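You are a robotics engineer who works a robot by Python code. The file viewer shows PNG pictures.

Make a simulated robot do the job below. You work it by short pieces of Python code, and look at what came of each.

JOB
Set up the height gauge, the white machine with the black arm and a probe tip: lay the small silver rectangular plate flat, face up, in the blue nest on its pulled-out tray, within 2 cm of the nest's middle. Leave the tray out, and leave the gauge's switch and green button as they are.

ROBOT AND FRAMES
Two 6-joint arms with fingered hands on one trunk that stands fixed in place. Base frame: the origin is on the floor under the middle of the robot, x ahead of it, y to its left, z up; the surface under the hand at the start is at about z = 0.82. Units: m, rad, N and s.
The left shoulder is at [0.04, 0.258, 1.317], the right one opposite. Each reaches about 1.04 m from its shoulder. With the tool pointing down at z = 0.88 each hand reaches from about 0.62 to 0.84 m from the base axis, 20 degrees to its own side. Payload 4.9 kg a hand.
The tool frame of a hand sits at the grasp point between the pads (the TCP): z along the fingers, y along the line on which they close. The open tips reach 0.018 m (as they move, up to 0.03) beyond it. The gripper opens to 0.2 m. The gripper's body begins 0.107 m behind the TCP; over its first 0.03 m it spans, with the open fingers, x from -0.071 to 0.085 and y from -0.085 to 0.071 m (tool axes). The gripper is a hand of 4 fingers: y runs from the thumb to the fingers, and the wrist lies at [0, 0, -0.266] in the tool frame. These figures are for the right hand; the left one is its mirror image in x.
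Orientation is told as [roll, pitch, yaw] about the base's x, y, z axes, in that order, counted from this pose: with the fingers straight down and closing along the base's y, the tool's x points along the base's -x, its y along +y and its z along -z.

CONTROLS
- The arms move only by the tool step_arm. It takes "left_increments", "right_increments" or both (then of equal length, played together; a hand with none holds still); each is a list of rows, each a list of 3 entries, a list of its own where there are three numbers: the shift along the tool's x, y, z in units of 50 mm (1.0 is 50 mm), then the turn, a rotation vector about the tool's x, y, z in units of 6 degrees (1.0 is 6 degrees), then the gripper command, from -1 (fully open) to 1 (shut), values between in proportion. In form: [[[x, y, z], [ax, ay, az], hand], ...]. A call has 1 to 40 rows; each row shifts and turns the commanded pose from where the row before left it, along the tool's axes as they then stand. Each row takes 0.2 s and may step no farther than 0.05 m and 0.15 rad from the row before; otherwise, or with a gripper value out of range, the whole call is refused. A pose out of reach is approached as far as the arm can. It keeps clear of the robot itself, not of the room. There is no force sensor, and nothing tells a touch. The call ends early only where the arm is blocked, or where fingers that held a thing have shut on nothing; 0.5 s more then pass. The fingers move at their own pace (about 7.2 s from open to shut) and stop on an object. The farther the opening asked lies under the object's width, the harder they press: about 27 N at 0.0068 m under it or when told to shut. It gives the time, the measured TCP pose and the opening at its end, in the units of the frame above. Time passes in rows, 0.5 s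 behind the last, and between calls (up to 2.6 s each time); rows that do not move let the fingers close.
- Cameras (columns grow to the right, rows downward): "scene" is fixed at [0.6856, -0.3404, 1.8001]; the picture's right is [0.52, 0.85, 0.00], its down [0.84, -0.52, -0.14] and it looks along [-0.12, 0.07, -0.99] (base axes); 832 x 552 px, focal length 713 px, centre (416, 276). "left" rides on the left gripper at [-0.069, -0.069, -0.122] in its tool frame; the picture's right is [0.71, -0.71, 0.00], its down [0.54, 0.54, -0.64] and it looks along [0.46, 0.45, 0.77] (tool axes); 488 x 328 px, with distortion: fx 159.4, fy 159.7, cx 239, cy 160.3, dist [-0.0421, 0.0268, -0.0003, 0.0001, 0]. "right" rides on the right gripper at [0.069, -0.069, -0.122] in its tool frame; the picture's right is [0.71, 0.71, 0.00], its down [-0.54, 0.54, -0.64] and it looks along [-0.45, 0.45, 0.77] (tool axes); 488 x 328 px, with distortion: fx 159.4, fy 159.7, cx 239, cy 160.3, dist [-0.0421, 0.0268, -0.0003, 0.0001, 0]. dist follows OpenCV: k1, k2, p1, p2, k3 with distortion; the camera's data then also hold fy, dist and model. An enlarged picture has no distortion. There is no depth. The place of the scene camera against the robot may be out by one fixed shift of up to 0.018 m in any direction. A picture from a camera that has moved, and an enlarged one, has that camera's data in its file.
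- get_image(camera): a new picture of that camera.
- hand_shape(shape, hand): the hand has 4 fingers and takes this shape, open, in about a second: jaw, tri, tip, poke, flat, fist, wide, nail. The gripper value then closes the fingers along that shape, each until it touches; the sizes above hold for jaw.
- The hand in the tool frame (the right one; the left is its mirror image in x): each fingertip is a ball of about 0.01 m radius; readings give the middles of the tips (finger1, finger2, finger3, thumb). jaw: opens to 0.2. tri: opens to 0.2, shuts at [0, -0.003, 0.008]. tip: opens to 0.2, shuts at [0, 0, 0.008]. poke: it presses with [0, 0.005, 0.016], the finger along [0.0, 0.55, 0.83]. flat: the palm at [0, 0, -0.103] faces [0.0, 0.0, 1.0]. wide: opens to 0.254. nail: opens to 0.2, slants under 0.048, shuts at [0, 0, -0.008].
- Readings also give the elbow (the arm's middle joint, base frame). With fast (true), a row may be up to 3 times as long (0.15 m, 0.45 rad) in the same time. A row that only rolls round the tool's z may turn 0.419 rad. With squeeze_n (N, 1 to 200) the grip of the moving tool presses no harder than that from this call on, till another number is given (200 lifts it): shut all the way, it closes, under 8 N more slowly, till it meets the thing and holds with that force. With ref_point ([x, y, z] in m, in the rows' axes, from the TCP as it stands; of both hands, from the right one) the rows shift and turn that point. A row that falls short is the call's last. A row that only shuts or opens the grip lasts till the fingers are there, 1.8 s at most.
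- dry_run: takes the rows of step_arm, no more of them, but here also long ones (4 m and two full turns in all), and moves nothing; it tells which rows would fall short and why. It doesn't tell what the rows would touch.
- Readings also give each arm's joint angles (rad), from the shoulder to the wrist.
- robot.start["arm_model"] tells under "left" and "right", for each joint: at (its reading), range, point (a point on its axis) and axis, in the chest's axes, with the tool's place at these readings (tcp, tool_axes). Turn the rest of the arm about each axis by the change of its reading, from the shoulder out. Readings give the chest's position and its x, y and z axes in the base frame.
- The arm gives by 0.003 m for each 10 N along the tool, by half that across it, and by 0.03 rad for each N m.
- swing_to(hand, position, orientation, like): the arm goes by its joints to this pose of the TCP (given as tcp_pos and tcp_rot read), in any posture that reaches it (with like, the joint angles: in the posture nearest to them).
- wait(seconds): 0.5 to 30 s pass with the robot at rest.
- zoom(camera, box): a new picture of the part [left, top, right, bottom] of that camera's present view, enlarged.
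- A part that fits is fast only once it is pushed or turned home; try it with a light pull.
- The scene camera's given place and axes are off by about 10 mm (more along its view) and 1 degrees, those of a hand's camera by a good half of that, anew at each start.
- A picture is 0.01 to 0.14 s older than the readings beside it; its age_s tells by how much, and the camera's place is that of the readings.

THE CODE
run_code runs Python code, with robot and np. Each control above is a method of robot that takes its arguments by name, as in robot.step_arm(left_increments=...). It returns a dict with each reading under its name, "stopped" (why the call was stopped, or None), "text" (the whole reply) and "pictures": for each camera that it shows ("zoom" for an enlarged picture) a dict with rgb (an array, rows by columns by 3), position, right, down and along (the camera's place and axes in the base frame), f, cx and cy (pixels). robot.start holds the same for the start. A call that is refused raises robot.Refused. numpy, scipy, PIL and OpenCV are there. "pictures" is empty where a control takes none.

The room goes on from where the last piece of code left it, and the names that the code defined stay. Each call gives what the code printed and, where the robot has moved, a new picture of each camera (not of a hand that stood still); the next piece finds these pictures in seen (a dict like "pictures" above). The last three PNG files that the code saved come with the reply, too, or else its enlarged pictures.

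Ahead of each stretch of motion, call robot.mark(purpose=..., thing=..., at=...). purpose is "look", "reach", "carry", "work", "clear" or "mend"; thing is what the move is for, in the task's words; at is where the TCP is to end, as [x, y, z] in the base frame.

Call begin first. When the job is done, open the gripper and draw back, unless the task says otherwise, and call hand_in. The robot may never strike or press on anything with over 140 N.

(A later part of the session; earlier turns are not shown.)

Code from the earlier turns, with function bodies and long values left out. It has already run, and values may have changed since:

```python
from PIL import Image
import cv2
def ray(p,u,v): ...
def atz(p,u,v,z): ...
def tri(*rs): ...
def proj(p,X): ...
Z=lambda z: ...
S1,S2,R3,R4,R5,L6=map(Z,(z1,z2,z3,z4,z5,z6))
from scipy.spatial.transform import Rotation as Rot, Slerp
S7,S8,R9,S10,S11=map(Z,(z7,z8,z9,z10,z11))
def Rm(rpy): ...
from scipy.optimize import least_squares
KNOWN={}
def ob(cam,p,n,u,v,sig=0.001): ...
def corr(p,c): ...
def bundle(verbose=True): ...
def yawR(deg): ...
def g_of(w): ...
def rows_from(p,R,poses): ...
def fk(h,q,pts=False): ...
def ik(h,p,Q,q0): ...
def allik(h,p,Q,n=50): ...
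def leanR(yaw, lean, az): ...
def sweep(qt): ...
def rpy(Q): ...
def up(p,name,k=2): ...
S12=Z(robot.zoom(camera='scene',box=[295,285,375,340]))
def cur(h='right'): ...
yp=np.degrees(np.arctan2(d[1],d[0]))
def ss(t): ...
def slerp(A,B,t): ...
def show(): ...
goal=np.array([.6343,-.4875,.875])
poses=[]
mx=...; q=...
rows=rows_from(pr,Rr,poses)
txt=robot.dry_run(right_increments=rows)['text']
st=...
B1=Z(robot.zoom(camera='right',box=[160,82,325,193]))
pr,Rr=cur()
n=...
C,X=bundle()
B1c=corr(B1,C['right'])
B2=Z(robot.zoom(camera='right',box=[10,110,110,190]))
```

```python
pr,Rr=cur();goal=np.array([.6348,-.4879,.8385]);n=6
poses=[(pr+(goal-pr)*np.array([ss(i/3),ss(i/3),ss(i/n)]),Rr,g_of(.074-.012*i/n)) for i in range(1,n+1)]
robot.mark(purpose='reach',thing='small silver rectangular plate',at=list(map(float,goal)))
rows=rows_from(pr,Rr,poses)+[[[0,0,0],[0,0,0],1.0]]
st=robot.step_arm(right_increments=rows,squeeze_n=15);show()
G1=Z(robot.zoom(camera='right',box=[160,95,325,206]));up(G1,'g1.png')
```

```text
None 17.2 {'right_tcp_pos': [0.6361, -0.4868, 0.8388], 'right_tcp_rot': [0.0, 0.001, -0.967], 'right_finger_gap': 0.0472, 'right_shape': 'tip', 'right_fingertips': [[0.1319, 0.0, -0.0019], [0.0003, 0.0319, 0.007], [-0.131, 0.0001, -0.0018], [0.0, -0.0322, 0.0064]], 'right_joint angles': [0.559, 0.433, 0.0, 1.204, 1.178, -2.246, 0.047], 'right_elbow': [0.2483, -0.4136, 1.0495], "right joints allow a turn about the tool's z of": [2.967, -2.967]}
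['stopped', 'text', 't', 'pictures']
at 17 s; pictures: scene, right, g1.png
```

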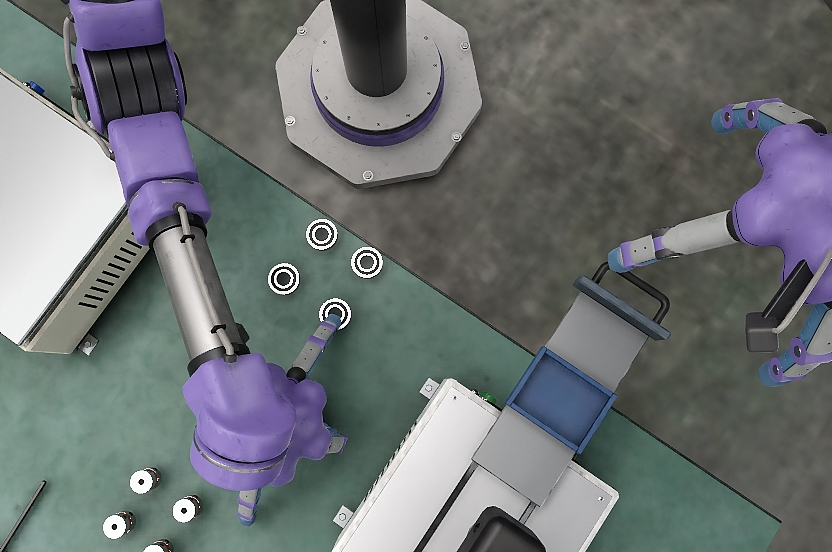

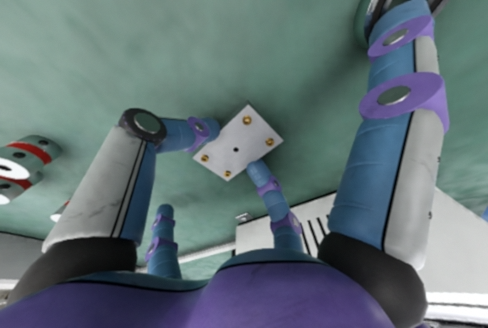

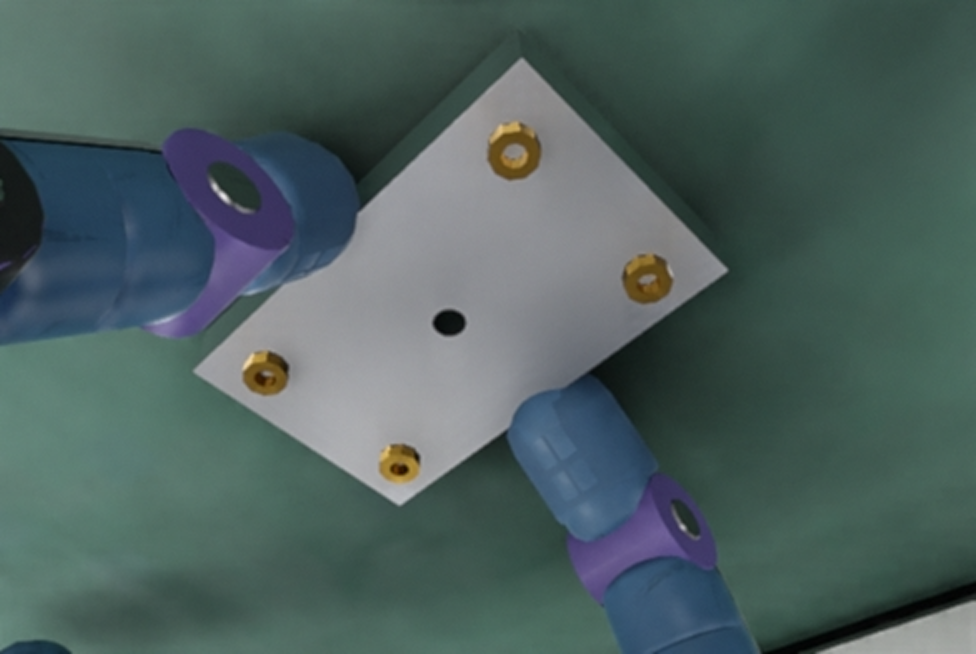

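```python
PM=np.array([[.04,-.025,0],[.04,.025,0],[-.04,.025,0],[-.04,-.025,0],[0,0,0]])
def plate_pose(p,uvs,k=2):
    pc=corr(p,C['right']);pr,Rr=cur()
    def f(x):
        W=pr+(Rr@(x[:3]+Rot.from_rotvec(x[3:]).apply(PM)).T).T
        return np.ravel([k*proj(pc,w)-uv for w,uv in zip(W,uvs) if uv is not None])
    so=least_squares(f,[0,0,.009,0,0,0])
    print('tool',so.x[:3],'deg',np.degrees(so.x[3:]),'world',pr+Rr@so.x[:3],'res',np.abs(so.fun).max())
    return so.x
plate_pose(G1,[(522,57),(729,270),(400,506),(193,371),(449.5,322.5)])
pr,Rr=cur();zgrasp=pr[2]
robot.mark(purpose='carry',thing='small silver rectangular plate',at=[0.794,-0.194,0.968])
poses=[(pr+[0,0,h],Rr,1) for h in (.004,.011,.019,.028,.036)]
st=robot.step_arm(right_increments=rows_from(pr,Rr,poses));show()
G2=Z(robot.zoom(camera='right',box=[160,95,325,206]));up(G2,'g2.png')
```

```text
tool [0.0007 0.0008 0.0091] deg [ 0.2543 -0.0274 -0.4848] world [ 0.6364 -0.4858  0.8297] res 0.3682336045744705
None 18.7 {'right_tcp_pos': [0.636, -0.4882, 0.8736], 'right_tcp_rot': [0.001, 0.0, -0.967], 'right_finger_gap': 0.0472, 'right_shape': 'tip', 'right_fingertips': [[0.1153, -0.0005, 0.0064], [0.0003, 0.0319, 0.007], [-0.1157, -0.0001, 0.0061], [0.0, -0.0322, 0.0064]], 'right_joint angles': [0.579, 0.452, 0.0, 1.258, 1.281, -2.372, 0.145], 'right_elbow': [0.2501, -0.4228, 1.0525], "right joints allow a turn about the tool's z of": [2.793, -3.142]}
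['stopped', 'text', 't', 'pictures']
at 19 s; pictures: scene, right, g2.png
```

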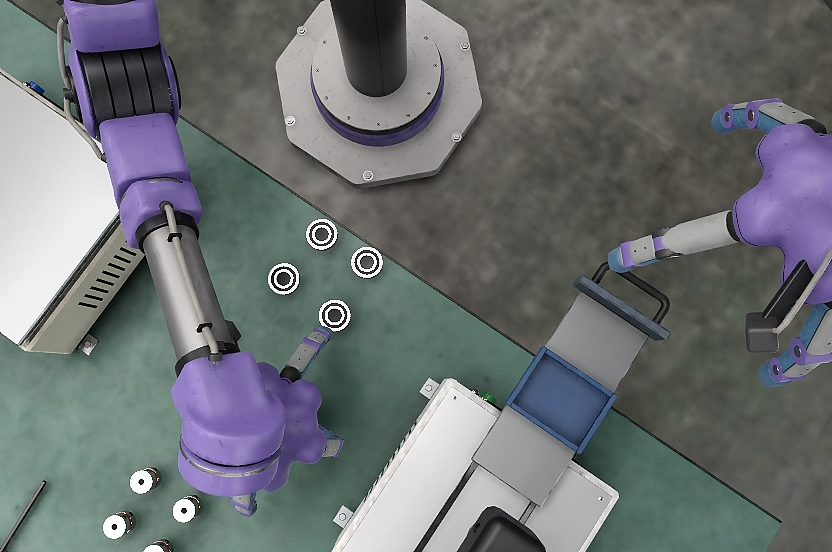

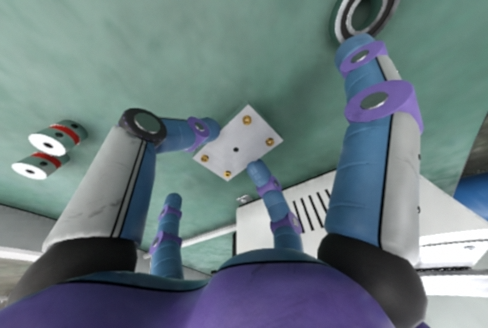

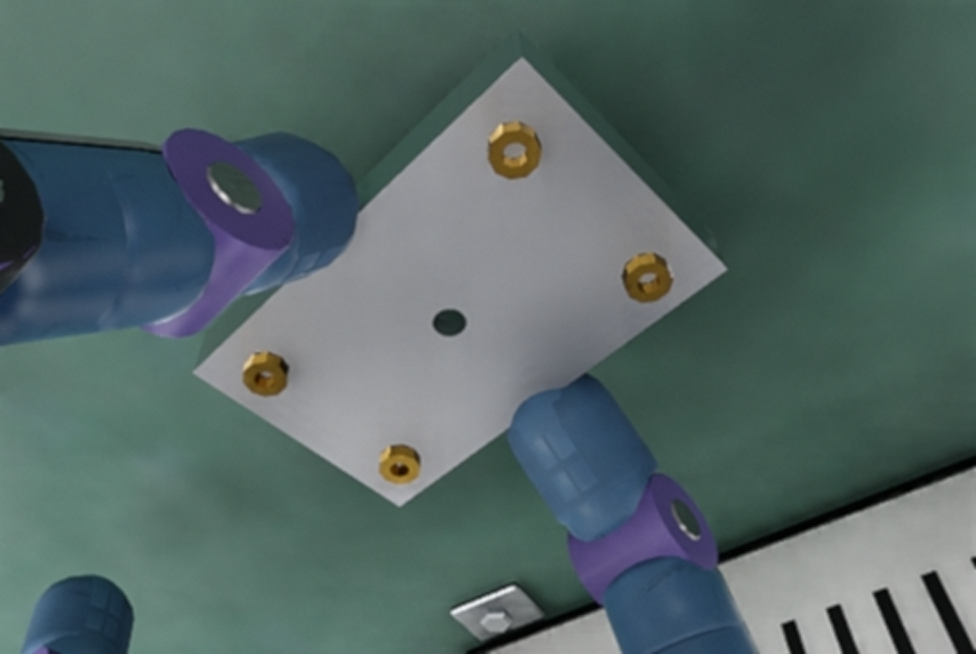

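```python
S13=Z(robot.zoom(camera='scene',box=[295,285,375,340]))
def blob(p):
    m=(p['rgb'].min(2)>215).astype(np.uint8);n,l,stt,c=cv2.connectedComponentsWithStats(m)
    return [(stt[i].tolist(),c[i].round(1)) for i in range(1,n) if stt[i][4]>5000]
print(blob(S12),blob(S13),0.96/S13['f'])
S7c=corr(S7,C['scene'])
N=np.array([atz(S7c,*p,0.95) for p in [(338,62),(637,262),(491,492),(188,288)]]);NC=N.mean(0)
d=N[1]-N[0]+N[2]-N[3];yn=np.degrees(np.arctan2(d[1],d[0]));print(NC,yn)
U=np.array([np.cos(np.radians(yn)),np.sin(np.radians(yn)),0]);V=np.array([-U[1],U[0],0])
def uvz(p): return np.array([(p-NC)@U,(p-NC)@V,p[2]])
BOX={'body':([-.125,-.40,.82],[.125,-.055,.937]),'tray':([-.055,-.12,.93],[.055,.12,.953]),'front':([-.065,.115,.88],[.065,.17,.975]),'arm':([-.035,-.40,.94],[.035,-.13,1.17])}
HP=[(np.array(a),r) for a,r in [([.04,.025,.02],0),([.04,-.025,.02],0),([-.04,.025,.02],0),([-.04,-.025,.02],0),([.115,0,.012],.012),([-.115,0,.012],.012),([.144,0,-.011],.012),([-.144,0,-.011],.012),([.069,-.069,-.13],.03),([0,-.075,-.05],.02),([0,.075,-.05],.02),([0,0,-.14],.085)]]
def clear(p,Q):
    out={}
    for k,(lo,hi) in BOX.items():
        out[k]=min(np.linalg.norm(np.maximum(0,np.maximum(np.array(lo)-uvz(p+Q@a),uvz(p+Q@a)-np.array(hi))))-r for a,r in HP)
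    return np.array(list(out.values()))
pr,Rr=cur();end=np.array([NC[0],NC[1],.998])
from math import comb
CP=np.array([pr,pr+[0,0,.11],[.615,-.33,1.02],[.67,-.225,1.02],end+[-.02,-.005,.02],end])
def bez(t): m=len(CP)-1; return sum(comb(m,i)*t**i*(1-t)**(m-i)*CP[i] for i in range(m+1))
n=30;poses=[];q=np.array(st['right_joint angles'])
for i in range(1,n+1):
    t=0.5*ss(i/n)+0.5*i/n;p=bez(t)
    lean=17*np.sin(np.pi*np.clip(t/.93,0,1))**1.3
    Q=leanR(yp+(yn+.4-yp)*ss(t/.9),lean,10)
    q,e=ik('right',p,Q,q);poses.append((p,Q,1))
    print(i,p,round(lean,1),q,round(e,4),clear(p,Q),fk('right',q,True)[2][3])
rows=rows_from(pr,Rr,poses)
pl,Rl=cur('left');gl=np.array([.775,.10,pl[2]])
lrows=rows_from(pl,Rl,[(pl+(gl-pl)*ss(i/14),Rl,-1) for i in range(1,n+1)])
print(robot.dry_run(right_increments=rows,left_increments=lrows)['text'])
```

```text
[([260, 138, 314, 312, 22902], array([416.1, 293.5])), ([320, 198, 193, 191, 11667], array([416.1, 293.2]))] [([255, 149, 315, 314, 21121], array([417.8, 295.1])), ([316, 210, 193, 192, 11673], array([411.9, 305.8]))] 0.00013423381853265657
[ 0.7933 -0.1935  0.95  ] 23.556993407655785
1 [ 0.6359 -0.4877  0.8834] 0.5 [ 0.5819  0.4577  0.      1.2758  1.3083 -2.3961  0.1656] 0.0 [0.0437 0.1318 0.2764 0.1338] [ 0.2513 -0.423   1.0554]
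2 [ 0.6357 -0.4858  0.8943] 1.2 [ 0.5781  0.4666  0.      1.3076  1.3433 -2.4213  0.1901] 0.0 [0.0445 0.1309 0.2757 0.1339] [ 0.2495 -0.426   1.0558]
3 [ 0.6354 -0.4823  0.9059] 2.3 [ 0.5711  0.4756  0.      1.3469  1.3804 -2.4447  0.2122] 0.0 [0.0474 0.129  0.2744 0.1339] [ 0.2468 -0.4289  1.0556]
4 [ 0.6349 -0.4766  0.9178] 3.6 [ 0.5613  0.4836  0.      1.3924  1.4171 -2.4649  0.2295] 0.0 [0.0525 0.1268 0.2724 0.1335] [ 0.2436 -0.4316  1.0548]
5 [ 0.6345 -0.4688  0.9298] 5.1 [ 0.5497  0.4895  0.      1.4424  1.4507 -2.4812  0.2393] 0.0 [0.0592 0.1249 0.2696 0.1327] [ 0.24   -0.4336  1.0533]
6 [ 0.6342 -0.4586  0.9415] 6.7 [ 0.5372  0.4917  0.      1.495   1.4784 -2.4933  0.2396] 0.0 [0.067  0.1235 0.2662 0.1312] [ 0.2365 -0.4343  1.0512]
7 [ 0.6342 -0.4461  0.9527] 8.5 [ 0.5253  0.4885  0.      1.548   1.4981 -2.5022  0.2287] 0.0 [0.0707 0.1232 0.2623 0.1291] [ 0.2335 -0.4332  1.0484]
8 [ 0.6347 -0.4316  0.9632] 10.3 [ 0.5152  0.4782  0.      1.599   1.5082 -2.5098  0.2058] 0.0 [0.0623 0.1243 0.2492 0.1263] [ 0.2317 -0.4298  1.0449]
9 [ 0.6359 -0.4152  0.9728] 12.0 [ 0.5085  0.4588  0.      1.6453  1.5084 -2.519   0.171 ] 0.0 [0.0557 0.1265 0.2326 0.1247] [ 0.2315 -0.4234  1.0407]
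10 [ 0.638  -0.3974  0.9814] 13.6 [ 0.5062  0.4292  0.      1.6847  1.4989 -2.5322  0.1248] 0.0 [0.0526 0.1278 0.2151 0.1074] [ 0.2331 -0.4134  1.0362]
11 [ 0.6412 -0.3785  0.989 ] 15.0 [ 0.5093  0.3892  0.      1.7148  1.4802 -2.5508  0.0676] 0.0 [0.0543 0.115  0.1969 0.0881] [ 0.2369 -0.3997  1.0316]
12 [ 0.6456 -0.3591  0.9955] 16.0 [ 0.518   0.3397  0.      1.7335  1.4533 -2.5744  0.0003] 0.0 [0.0592 0.0968 0.1788 0.0674] [ 0.2426 -0.3825  1.0276]
13 [ 0.6512 -0.3396  1.0009] 16.7 [ 0.5326  0.2833  0.      1.7394  1.4189 -2.6009 -0.0765] 0.0 [0.0599 0.0783 0.161  0.0455] [ 0.2501 -0.3624  1.025 ]
14 [ 0.6582 -0.3204  1.0053] 17.0 [ 0.553   0.2233  0.      1.7311  1.3781 -2.6268 -0.1615] 0.0 [0.0629 0.0666 0.1442 0.023 ] [ 0.259  -0.3407  1.0246]
15 [ 0.6664 -0.302   1.0087] 16.8 [ 0.579   0.1637  0.      1.7082  1.3324 -2.6487 -0.2526] 0.0 [0.062  0.0643 0.1286 0.0015] [ 0.2688 -0.3189  1.0268]
16 [ 0.6758 -0.2848  1.0113] 16.3 [ 0.6105  0.1081  0.      1.6707  1.284  -2.664  -0.3467] 0.0 [0.0643 0.0644 0.1146 0.0173] [ 0.2795 -0.2984  1.0318]
17 [ 0.6862 -0.2689  1.013 ] 15.3 [ 0.6472  0.0591  0.      1.6189  1.2353 -2.6717 -0.4403] 0.0 [0.0654 0.057  0.1024 0.0392] [ 0.2907 -0.2802  1.0396]
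18 [ 0.6974 -0.2546  1.014 ] 14.0 [ 0.689   0.0182  0.      1.5538  1.1885 -2.6714 -0.5302] 0.0 [0.0598 0.0523 0.0923 0.0589] [ 0.3024 -0.2649  1.0498]
19 [ 0.709  -0.242   1.0143] 12.3 [ 0.7352 -0.0142  0.      1.4767  1.1445 -2.6633 -0.6144] 0.0 [0.0577 0.0503 0.0844 0.0705] [ 0.3145 -0.2528  1.0622]
20 [ 0.7207 -0.2312  1.0142] 10.5 [ 0.7853 -0.0389  0.      1.3892  1.1031 -2.647  -0.6921] 0.0 [0.0589 0.0484 0.0788 0.0638] [ 0.3268 -0.2436  1.0765]
21 [ 0.7323 -0.2221  1.0135] 8.6 [ 0.8384 -0.0568  0.      1.2932  1.0631 -2.6221 -0.7633] 0.0 [0.0603 0.0462 0.0755 0.053 ] [ 0.3389 -0.2369  1.0922]
22 [ 0.7435 -0.2147  1.0125] 6.7 [ 0.8936 -0.0693  0.      1.1907  1.0232 -2.5886 -0.8283] 0.0 [0.0609 0.0437 0.0738 0.0442] [ 0.3506 -0.2323  1.1093]
23 [ 0.7538 -0.2087  1.0111] 4.8 [ 0.9498 -0.0776  0.      1.0838  0.9828 -2.5468 -0.8872] 0.0 [0.0608 0.041  0.0724 0.0395] [ 0.3616 -0.2292  1.1272]
24 [ 0.7632 -0.2041  1.0095] 3.2 [ 1.0061 -0.0829  0.      0.9752  0.9415 -2.4976 -0.9397] 0.0 [0.0601 0.0374 0.0713 0.038 ] [ 0.3716 -0.2272  1.1456]
25 [ 0.7714 -0.2006  1.0077] 1.7 [ 1.0608 -0.086   0.      0.8679  0.9    -2.4428 -0.9852] 0.0 [0.0591 0.0342 0.0702 0.0377] [ 0.3804 -0.2261  1.1641]
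26 [ 0.7783 -0.198   1.0057] 0.5 [ 1.1118 -0.0878  0.      0.7666  0.8596 -2.3848 -1.0232] 0.0 [0.0578 0.0323 0.069  0.037 ] [ 0.3877 -0.2254  1.1817]
27 [ 0.7838 -0.1961  1.0037] 0.0 [ 1.1503 -0.0887  0.      0.6885  0.8237 -2.3301 -1.0569] 0.0 [0.0561 0.0307 0.0677 0.0364] [ 0.3927 -0.2251  1.1952]
28 [ 0.7881 -0.1949  1.0017] 0.0 [ 1.1725 -0.0891  0.      0.6411  0.7962 -2.2863 -1.0837] 0.0 [0.0541 0.0287 0.0661 0.0358] [ 0.3953 -0.2249  1.2031]
29 [ 0.7912 -0.1941  0.9998] 0.0 [ 1.1899 -0.0893  0.      0.6032  0.7751 -2.2515 -1.1045] 0.0 [0.0523 0.0268 0.0646 0.0354] [ 0.3972 -0.2248  1.2092]
30 [ 0.7933 -0.1935  0.998 ] 0.0 [ 1.2023 -0.0894  0.      0.5752  0.7597 -2.2255 -1.1199] 0.0 [0.0506 0.025  0.0632 0.035 ] [ 0.3985 -0.2248  1.2137]
every row is in reach
left fingertips at the last pose, as now bent (base frame): [[0.873, 0.052, 1.184], [0.822, 0.199, 1.184], [0.675, 0.147, 1.184], [0.727, 0.0, 1.184]]
right fingertips at the last pose, as now bent (base frame): [[0.688, -0.239, 0.993], [0.781, -0.163, 0.992], [0.9, -0.146, 0.993], [0.807, -0.222, 0.992]]
at 19 s; pictures: scene, 049_zoom.png
```

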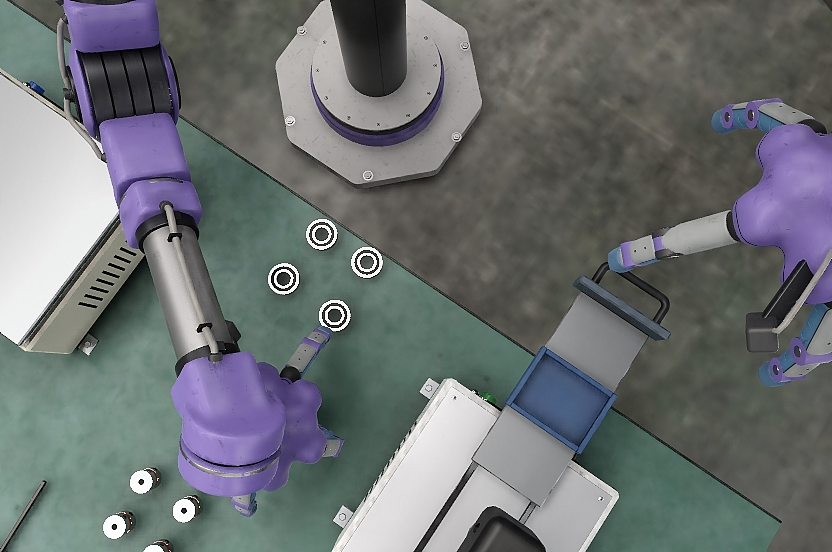

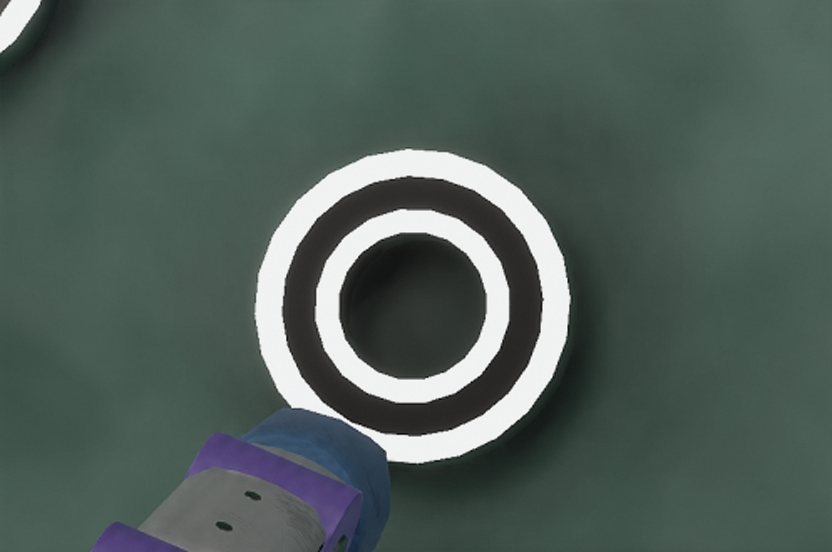

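```python
CP=np.array([pr,pr+[0,0,.11],[.612,-.32,1.02],[.67,-.205,1.02],end+[-.02,-.003,.02],end])
n=30;poses=[];q=np.array(st['right_joint angles']);cl=[];mx=0
for i in range(1,n+1):
    t=0.5*ss(i/n)+0.5*i/n;p=bez(t)
    lean=17.5*np.sin(np.pi*np.clip(t/.93,0,1))**1.3
    Q=leanR(yp+(yn-.3-yp)*ss(t/.72),lean,10)
    q,e=ik('right',p,Q,q);assert e<1e-3;poses.append((p,Q,1));cl.append(clear(p,Q));mx=max(mx,abs(q[5]))
cl=np.min(cl,0);print(cl,mx)
rows=rows_from(pr,Rr,poses)
txt=robot.dry_run(right_increments=rows,left_increments=lrows)['text'];print(txt)
if 'every row' in txt and cl.min()>.02 and mx<2.78:
    robot.mark(purpose='carry',thing='small silver rectangular plate',at=[float(NC[0]),float(NC[1]),0.966])
    st=robot.step_arm(right_increments=rows,left_increments=lrows);show()
    H1=Z(robot.zoom(camera='right',box=[160,82,325,193]));up(H1,'h1.png',3)
```

```text
[0.0437 0.025  0.0632 0.0133] 2.663594771130498
every row is in reach
left fingertips at the last pose, as now bent (base frame): [[0.873, 0.052, 1.184], [0.822, 0.199, 1.184], [0.675, 0.147, 1.184], [0.727, 0.0, 1.184]]
right fingertips at the last pose, as now bent (base frame): [[0.688, -0.238, 0.993], [0.781, -0.163, 0.992], [0.9, -0.147, 0.993], [0.806, -0.222, 0.992]]
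at 19 s; pictures: scene
```

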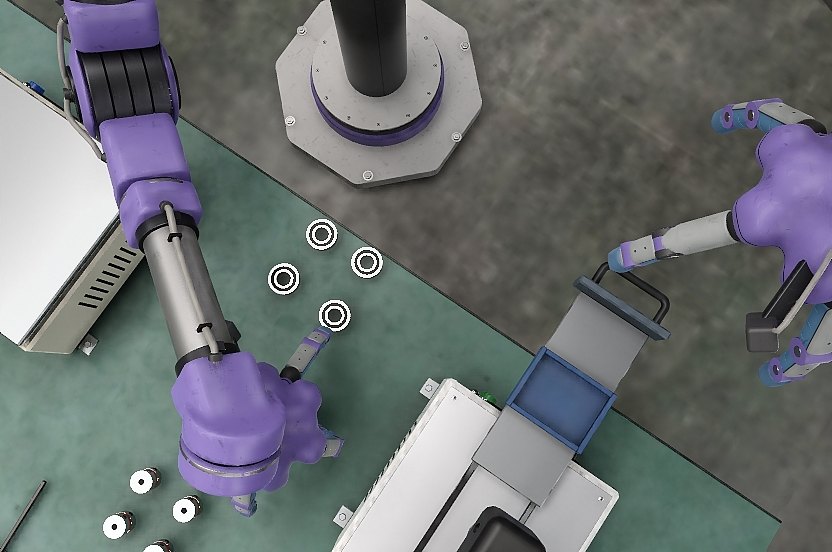

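```python
CP=np.array([pr,pr+[-.005,.01,.11],[.605,-.30,1.02],[.665,-.20,1.02],end+[-.02,-.003,.02],end])
n=30;poses=[];q=np.array(st['right_joint angles']);cl=[];mx=0;el=[]
for i in range(1,n+1):
    t=0.5*ss(i/n)+0.5*i/n;p=bez(t)
    lean=17.5*np.sin(np.pi*np.clip(t/.93,0,1))**1.3
    Q=leanR(yp+(yn-.3-yp)*ss(t/.66),lean,10)
    q,e=ik('right',p,Q,q);assert e<1e-3;poses.append((p,Q,1));cl.append(clear(p,Q));mx=max(mx,abs(q[5]));el.append(fk('right',q,True)[2][3])
cl=np.min(cl,0);print(cl,mx,min(el,key=lambda e:e[2]))
rows=rows_from(pr,Rr,poses);print(max(np.linalg.norm(r[1]) for r in rows)*np.radians(6))
txt=robot.dry_run(right_increments=rows,left_increments=lrows)['text'];print(txt)
if 'every row' in txt and cl.min()>.02 and mx<2.78:
    robot.mark(purpose='carry',thing='small silver rectangular plate',at=[float(NC[0]),float(NC[1]),0.966])
    st=robot.step_arm(right_increments=rows,left_increments=lrows);show()
    H1=Z(robot.zoom(camera='right',box=[160,82,325,193]));up(H1,'h1.png',3)
```

```text
[0.0437 0.025  0.0632 0.0214] 2.682437967171111 [ 0.2471 -0.3458  1.0175]
0.1261201956068374
every row is in reach
left fingertips at the last pose, as now bent (base frame): [[0.873, 0.052, 1.184], [0.822, 0.199, 1.184], [0.675, 0.147, 1.184], [0.727, 0.0, 1.184]]
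right fingertips at the last pose, as now bent (base frame): [[0.688, -0.238, 0.993], [0.781, -0.163, 0.992], [0.9, -0.147, 0.992], [0.806, -0.222, 0.992]]
stopped in row 5 (right hand): the held thing left the tool; the commanded pose is now the measured one 20.1 {'right_tcp_pos': [0.6315, -0.4632, 0.9276], 'right_tcp_rot': [0.07, -0.046, -0.86], 'right_finger_gap': 0.0278, 'right_shape': 'tip', 'right_fingertips': [[0.1373, 0.0001, -0.006], [0.0003, 0.0205, 0.0057], [-0.1364, 0.0002, -0.006], [-0.0007, -0.0232, 0.0067]], 'right_joint angles': [0.543, 0.48, 0.0, 1.456, 1.454, -2.499, 0.22], 'right_elbow': [0.2392, -0.4301, 1.0508], "right joints allow a turn about the tool's z of": [2.793, -3.142]}
['stopped', 'text', 't', 'stopped in row 5 (right hand)', 'pictures']
at 21 s; pictures: scene, right, left, h1.png
```

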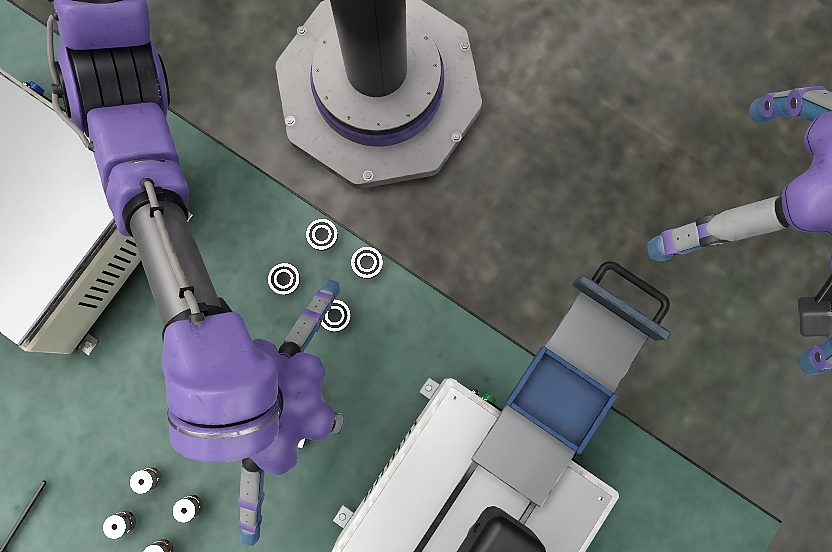

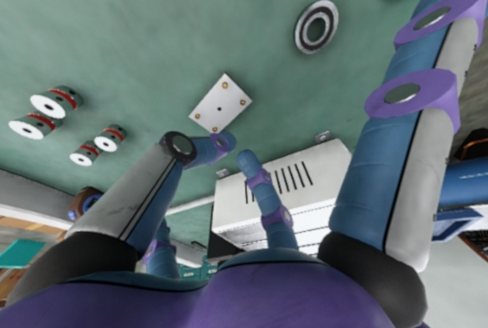

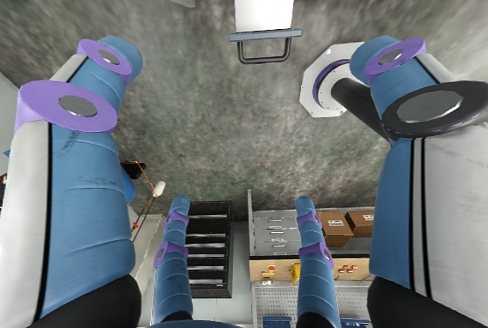

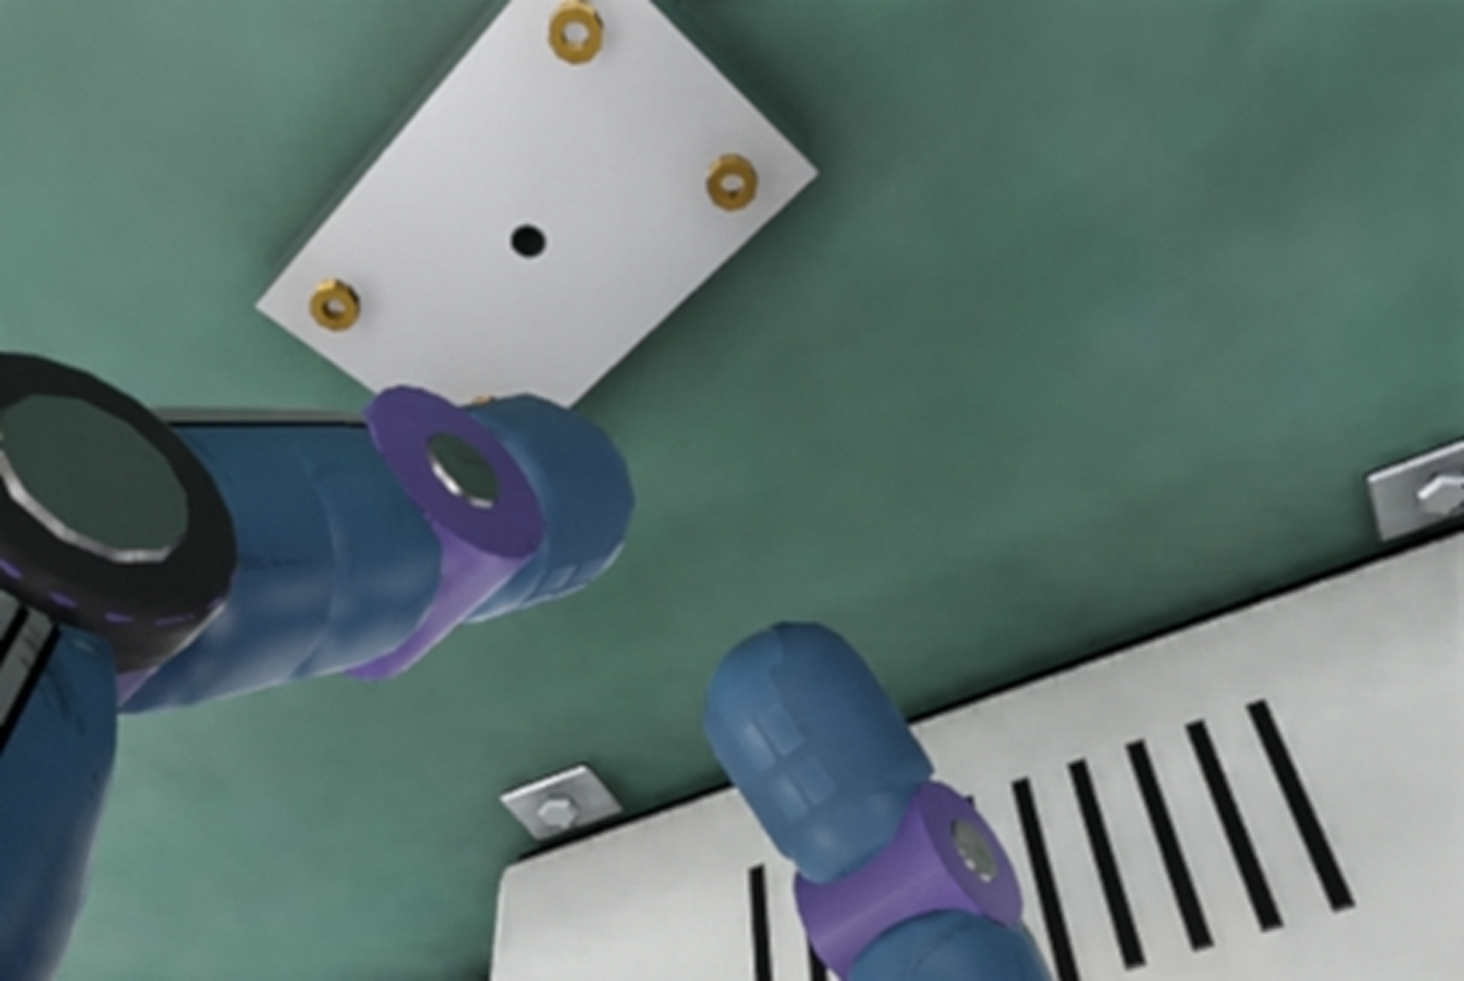

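```python
print(st['text'])
r=robot.zoom(camera='right',box=[170,66,280,140]);print(r['text']);H2=Z(r);up(H2,'h2.png',2)
print({k:v for k,v in H2.items() if k!='rgb'})
print(robot.get_image(camera='right')['text'])
```

```text
t: 20.1
left_tcp_pos: [0.7463, 0.0131, 1.1915]
left_tcp_rot: [-0.001, -0.001, -0.446]
left_finger_gap: 0.2
left_shape: jaw
left_fingertips: [[-0.1094, 0.0008, 0.0078], [-0.0001, 0.1109, 0.0081], [0.1098, 0.0002, 0.0082], [0.0002, -0.1096, 0.0082]]
left_joint angles: [1.478, -0.342, 0.0, 0.531, 1.115, -2.7, 2.599]
left_elbow: [0.3944, 0.1357, 1.3184]
right_tcp_pos: [0.6315, -0.4632, 0.9276]
right_tcp_rot: [0.07, -0.046, -0.86]
right_finger_gap: 0.0278
right_shape: tip
right_fingertips: [[0.1373, 0.0001, -0.006], [0.0003, 0.0205, 0.0057], [-0.1364, 0.0002, -0.006], [-0.0007, -0.0232, 0.0067]]
right_joint angles: [0.543, 0.48, 0.0, 1.456, 1.454, -2.499, 0.22]
right_elbow: [0.2392, -0.4301, 1.0508]
left joints allow a turn about the tool's z of: [5.585, -0.349]
right joints allow a turn about the tool's z of: [2.793, -3.142]
chest position: [0.0003, 0.0013, 1.317]
chest axes: [[1.0, 0.0, -0.0001], [0.0, 1.0, 0.0], [0.0001, 0.0, 1.0]]
stopped in row 5 (right hand): the held thing left the tool; the commanded pose is now the measured one
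4.35 times; it has an f, cx and cy of its own
{'position': array([ 0.5252, -0.4577,  1.0405]), 'right': array([0.0716, 0.9973, 0.0159]), 'down': array([ 0.7092, -0.0621,  0.7023]), 'along': array([ 0.7014, -0.039 , -0.7117]), 'f': 694.1, 'cx': 306.0, 'cy': 415.7, 'age_s': 0.043}
taken
at 21 s; pictures: h2.png
```

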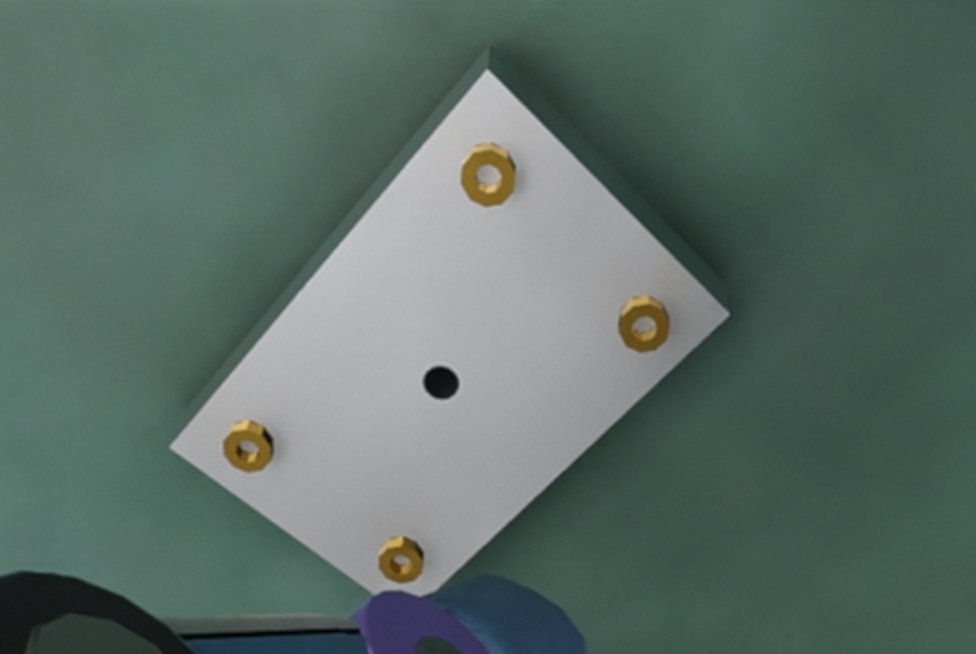

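```python
H2c=corr(H2,C['right'])
uv=[(487.5,68),(731,314),None,(169,447),(441,382.5)]
xx=plate_pose(H2,uv)
W=[atz(H2c,u[0]/2,u[1]/2,.8295) if u else None for u in uv];print(W)
d=W[3]-W[0];d2=W[1]-W[0];print(np.degrees(np.arctan2(d[1],d[0])),np.degrees(np.arctan2(d2[1],d2[0]))-90,np.linalg.norm(d),np.linalg.norm(d2))
for th in (0,.008,.01,.012): print(th,2*proj(H2c,W[0]-[0,0,th]))
def in_tool(p,pos,rot,u,v,x0=0,k=2):
    o,d=ray(corr(p,C['right']),u/k,v/k);R=Rm(rot);o=R.T@(o-pos);d=R.T@d
    return o+d*(x0-o[0])/d[0]
pB,rB=np.array([0.6319,-0.4891,0.8744]),[0.001,0.001,-0.967]
pG,rG=np.array([0.6361,-0.4868,0.8388]),[0.0,0.001,-0.967]
print('free balls',in_tool(B1,pB,rB,612,540),in_tool(B1,pB,rB,214,210),'hubs',in_tool(B1,pB,rB,728,632,.011),in_tool(B1,pB,rB,147,196,.011))
print('grip balls',in_tool(G1,pG,rG,563,428),in_tool(G1,pG,rG,291,204),'hubs',in_tool(G1,pG,rG,685,518,.011),in_tool(G1,pG,rG,235,187,.011))
G2c=corr(G2,C['right']);a=atz(G2c,522/2,57/2,.8736-.0091)
for th in (0,.008,.01,.012): print(th,2*proj(G2c,a-[0,0,th]))
a=atz(G2c,193/2,372/2,.8736-.0091)
for th in (0,.008,.01,.012): print(th,2*proj(G2c,a-[0,0,th]))
im=np.hstack([cv2.resize(p['rgb'][10:290,70:390],None,fx=2.4,fy=2.4,interpolation=cv2.INTER_CUBIC) for p in (G1,G2)])
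Image.fromarray(np.clip(im*1.5,0,255).astype(np.uint8)).save('cmp.png')
pr,Rr=cur();print(uvz(pr),uvz(pr+Rr@[0,.12,.008]),uvz(X['scr1']),uvz(atz(corr(S2,C['scene']),147,266,.93)))
```

```text
tool [-0.0121 -0.0208  0.0972] deg [ 4.8038  2.9646 -0.9126] world [ 0.6318 -0.4849  0.8298] res 0.14966746770420514
[array([ 0.5868, -0.4718,  0.8295]), array([ 0.6239, -0.4384,  0.8295]), None, array([ 0.64  , -0.5316,  0.8295]), array([ 0.632 , -0.485 ,  0.8295])]
-48.317798203208106 -48.07697285784869 0.08008345559870245 0.049938715363807895
0 [487.5029  67.989 ]
0.008 [490.184   50.6323]
0.01 [490.8301  46.4494]
0.012 [491.467   42.3265]
free balls [0.     0.0464 0.0075] [ 0.     -0.0468  0.0097] hubs [ 0.011   0.0617 -0.0125] [ 0.011  -0.0568 -0.0187]
grip balls [0.     0.031  0.0065] [ 0.     -0.033   0.0077] hubs [ 0.011   0.0483 -0.0115] [ 0.011  -0.0456 -0.0184]
0 [522.0302  57.0294]
0.008 [519.4481  37.1031]
0.01 [518.838   32.3947]
0.012 [518.2411  27.7886]
0 [193.0024 372.0112]
0.008 [202.4933 345.2342]
0.01 [204.763  338.8306]
0.012 [206.9936 332.5374]
[-0.2561 -0.1825  0.9276] [-0.1412 -0.147   0.928 ] [-0.1045 -0.0685  0.9334] [-0.126  -0.0577  0.93  ]
at 21 s; pictures: cmp.png
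```

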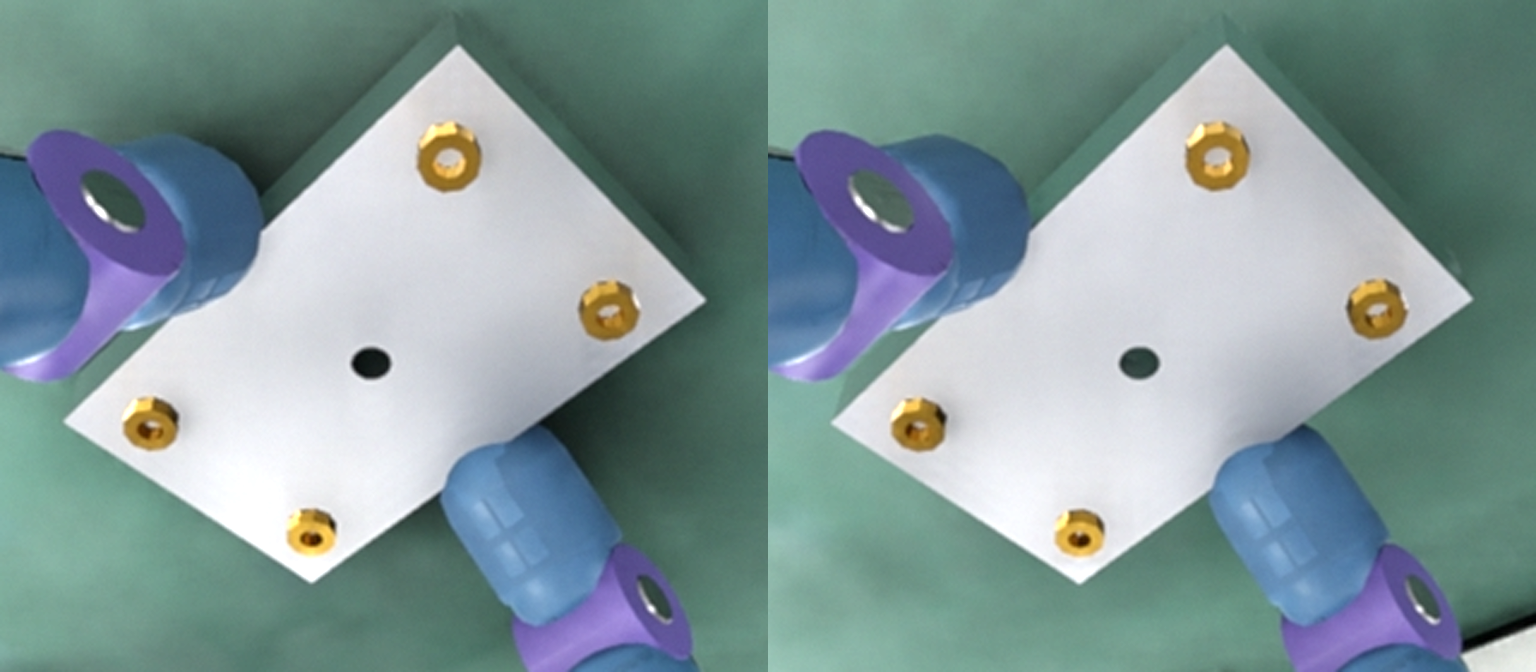

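```python
robot.mark(purpose='mend',thing='small silver rectangular plate',at=[0.632,-0.485,0.837])
st=robot.hand_shape(shape='jaw',hand='right');show()
pr,Rr=cur();yp=-48.2;goal=np.array([.632,-.485,.852]);n=17;poses=[]
for i in range(1,n+1):
    t=ss(i/n);a=1-(1-t)**1.7
    poses.append((pr+(goal-pr)*np.array([a,a,t]),slerp(Rr,yawR(yp),a),g_of(.10)))
rows=rows_from(pr,Rr,poses)
pl,Rl=cur('left')
lrows=rows_from(pl,Rl,[(pl+(gl-pl)*ss(i/12),Rl,-1) for i in range(1,n+1)])
txt=robot.dry_run(right_increments=rows,left_increments=lrows)['text'];print(txt)
if 'every row' in txt:
    st=robot.step_arm(right_increments=rows,left_increments=lrows);show()
    J1=Z(robot.zoom(camera='right',box=[150,78,330,199]));up(J1,'j1.png')
```

```text
None 21.7 {'right_tcp_pos': [0.6314, -0.4633, 0.9276], 'right_tcp_rot': [0.07, -0.046, -0.86], 'right_finger_gap': 0.1905, 'right_shape': 'jaw', 'right_fingertips': [[0.1109, 0.0003, 0.0085], [-0.0006, 0.1059, 0.0105], [-0.1112, -0.0007, 0.0078], [0.0003, -0.1042, 0.0111]], 'right_joint angles': [0.543, 0.478, 0.0, 1.456, 1.454, -2.499, 0.22], 'right_elbow': [0.2392, -0.4301, 1.0508]}
['stopped', 'text', 't', 'pictures']
every row is in reach
left fingertips at the last pose, as now bent (base frame): [[0.875, 0.052, 1.184], [0.823, 0.198, 1.184], [0.676, 0.147, 1.184], [0.728, 0.0, 1.184]]
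right fingertips at the last pose, as now bent (base frame): [[0.559, -0.402, 0.845], [0.713, -0.413, 0.844], [0.706, -0.567, 0.844], [0.552, -0.557, 0.843]]
None 25.5 {'right_tcp_pos': [0.6334, -0.4849, 0.8519], 'right_tcp_rot': [0.001, -0.006, -0.841], 'right_finger_gap': 0.1008, 'right_shape': 'jaw', 'right_fingertips': [[0.0597, -0.0003, 0.008], [0.0004, 0.0598, 0.0086], [-0.0585, 0.0, 0.008], [-0.0003, -0.0597, 0.0077]], 'right_joint angles': [0.553, 0.442, 0.0, 1.246, 1.225, -2.304, -0.028], 'right_elbow': [0.2448, -0.4182, 1.0477], "right joints allow a turn about the tool's z of": [2.967, -2.967]}
['stopped', 'text', 't', 'pictures']
at 26 s; pictures: scene, right, left, j1.png
```

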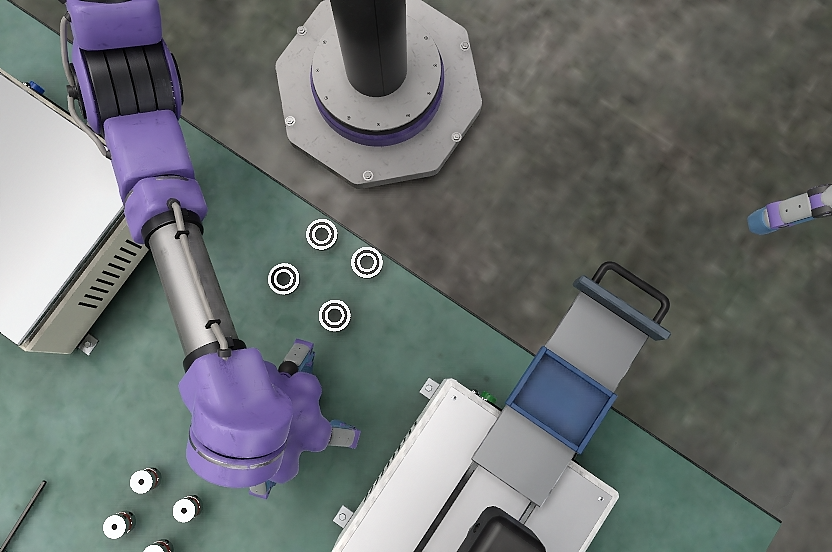

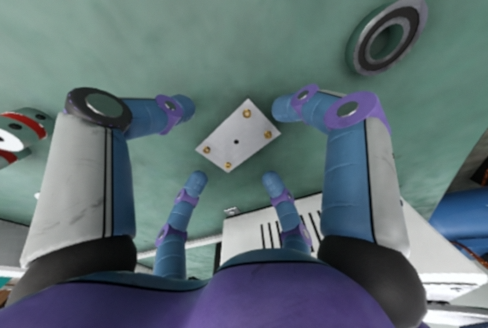

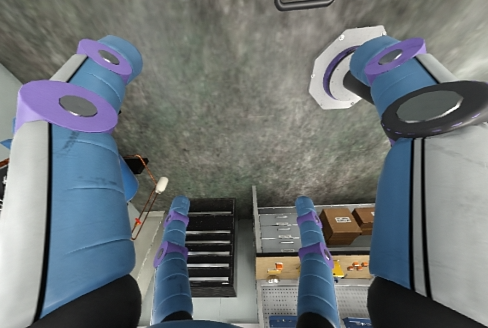

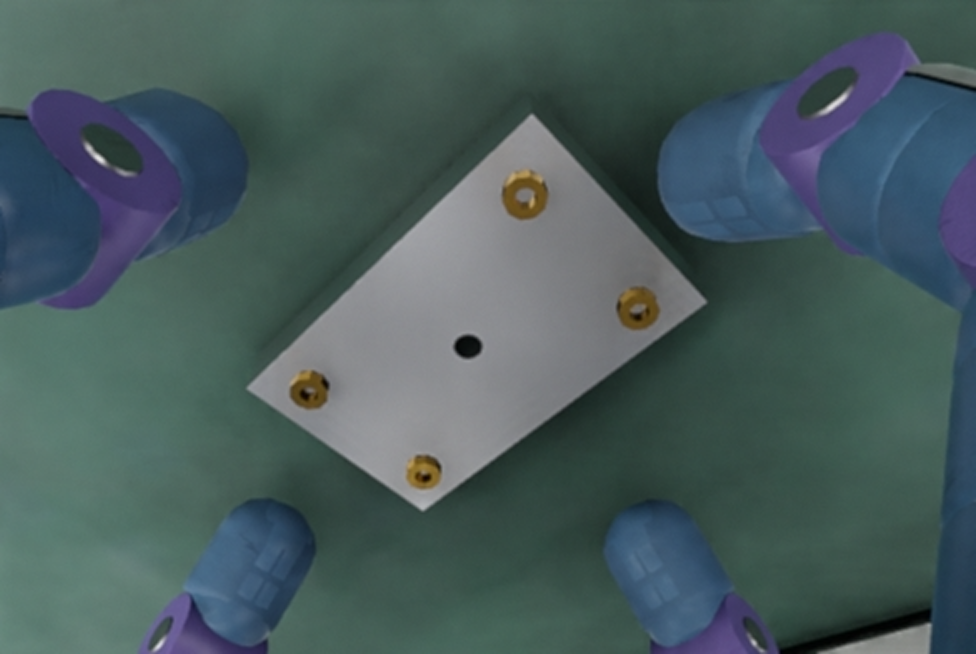

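```python
xx=plate_pose(J1,[(532.5,112),(707,301),(423,511),(246,388),(468,346)])
pr,Rr=cur();pc=pr+Rr@xx[:3]
goal=np.array([pc[0],pc[1],pc[2]+.0068]);print(goal)
assert np.linalg.norm(goal-[.632,-.485,.8366])<.003
n=4
poses=[(pr+(goal-pr)*ss(i/n),Rr,g_of(.1-.010*i/n)) for i in range(1,n+1)]
robot.mark(purpose='mend',thing='small silver rectangular plate',at=list(map(float,goal)))
st=robot.step_arm(right_increments=rows_from(pr,Rr,poses)+[[[0,0,0],[0,0,0],1.0]]*2,squeeze_n=8);show()
J2=Z(robot.zoom(camera='right',box=[150,85,330,206]));up(J2,'j2.png')
```

```text
tool [ 0.0016 -0.0011  0.0215] deg [0.3082 0.0753 0.15  ] world [ 0.6316 -0.4845  0.8304] res 0.20978172871480183
[ 0.6316 -0.4845  0.8372]
None 28.8 {'right_tcp_pos': [0.6309, -0.4838, 0.8396], 'right_tcp_rot': [-0.003, 0.0, -0.841], 'right_finger_gap': 0.0568, 'right_shape': 'jaw', 'right_fingertips': [[0.0481, 0.0, 0.0082], [-0.0002, 0.0337, 0.007], [-0.0459, 0.0, 0.0077], [-0.0004, -0.0308, 0.0084]], 'right_joint angles': [0.545, 0.435, 0.0, 1.227, 1.194, -2.264, -0.059], 'right_elbow': [0.2448, -0.4162, 1.0438], "right joints allow a turn about the tool's z of": [2.967, -2.793]}
['stopped', 'text', 't', 'pictures']
at 29 s; pictures: scene, right, j2.png
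```

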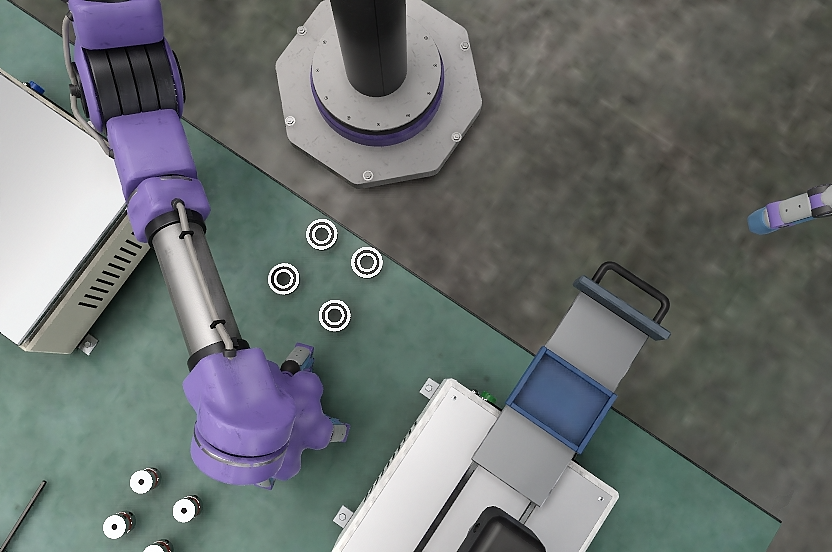

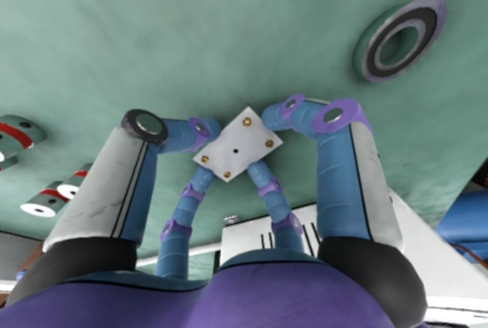

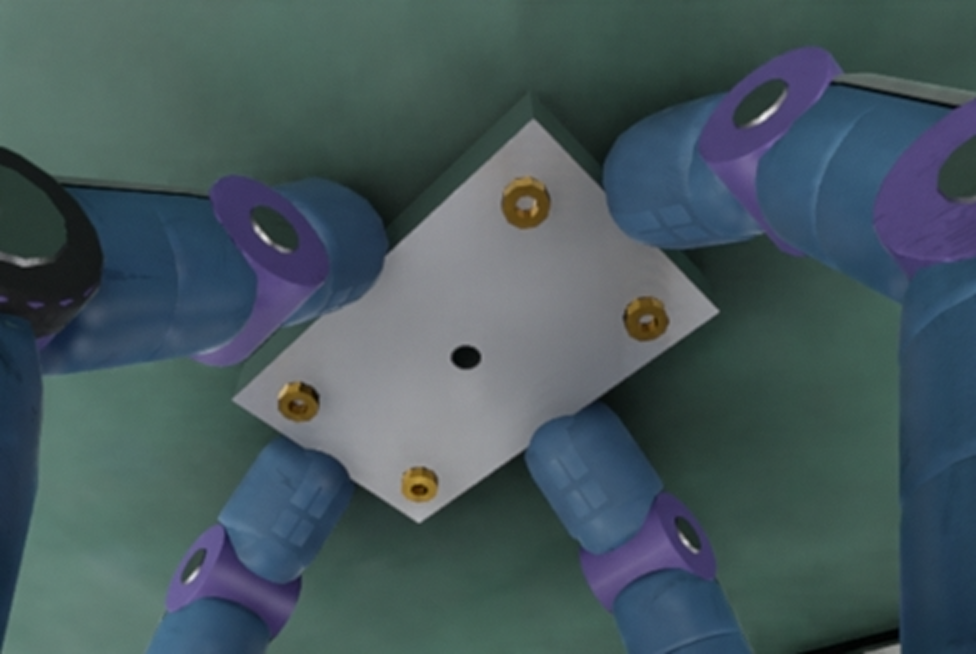

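```python
x2=plate_pose(J2,[(533,118),(719,311),(418.5,524),(231.5,399),(465.5,357)])
pr,Rr=cur();zgrasp=pr[2]
robot.mark(purpose='carry',thing='small silver rectangular plate',at=[float(NC[0]),float(NC[1]),0.968])
poses=[(pr+[0,0,h],Rr,1) for h in (.005,.011,.017)]
st=robot.step_arm(right_increments=rows_from(pr,Rr,poses),squeeze_n=8);show()
J3=Z(robot.zoom(camera='right',box=[150,85,330,206]));up(J3,'j3.png')
st=robot.wait(seconds=3);show()
J4=Z(robot.zoom(camera='right',box=[150,85,330,206]));up(J4,'j4.png')
def brass(p):
    a=p['rgb'].astype(int);m=((a[...,0]-a[...,2]>45)&(a[...,1]-a[...,2]>25)).astype(np.uint8)
    n,l,stt,c=cv2.connectedComponentsWithStats(m)
    return np.array([c[i]*2 for i in range(1,n) if stt[i][4]>60])
for p in (J2,J3,J4): print(brass(p).round(1).tolist())
```

```text
tool [-0.0012  0.0015  0.0106] deg [-0.181  -0.1988  0.0906] world [ 0.6328 -0.4837  0.829 ] res 0.6803363277490462
None 29.8 {'right_tcp_pos': [0.6298, -0.4851, 0.8555], 'right_tcp_rot': [-0.001, 0.002, -0.84], 'right_finger_gap': 0.0564, 'right_shape': 'jaw', 'right_fingertips': [[0.0481, 0.0, 0.0082], [-0.0008, 0.0341, 0.0077], [-0.0459, 0.0, 0.0077], [-0.0004, -0.0308, 0.0084]], 'right_joint angles': [0.55, 0.443, 0.0, 1.257, 1.246, -2.321, -0.012], 'right_elbow': [0.244, -0.4186, 1.0452], "right joints allow a turn about the tool's z of": [2.967, -2.967]}
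['stopped', 'text', 't', 'pictures']
None 32.8 {'right_tcp_pos': [0.6299, -0.4852, 0.8555], 'right_tcp_rot': [-0.001, 0.002, -0.84], 'right_finger_gap': 0.0564, 'right_shape': 'jaw', 'right_fingertips': [[0.0481, 0.0, 0.0082], [-0.0008, 0.0341, 0.0077], [-0.0459, 0.0, 0.0077], [-0.0004, -0.0308, 0.0084]], 'right_joint angles': [0.552, 0.443, 0.0, 1.255, 1.246, -2.321, -0.012], 'right_elbow': [0.244, -0.4186, 1.0452]}
['stopped', 'text', 't', 'pictures']
[[524.6, 201.7], [645.1, 317.5], [296.4, 401.7], [418.2, 484.6]]
[[524.7, 202.1], [645.2, 317.1], [297.1, 401.3], [418.2, 484.2]]
[[524.0, 201.2], [644.1, 316.6], [296.4, 401.0], [417.6, 484.2]]
at 33 s; pictures: scene, right, j3.png, j4.png
```

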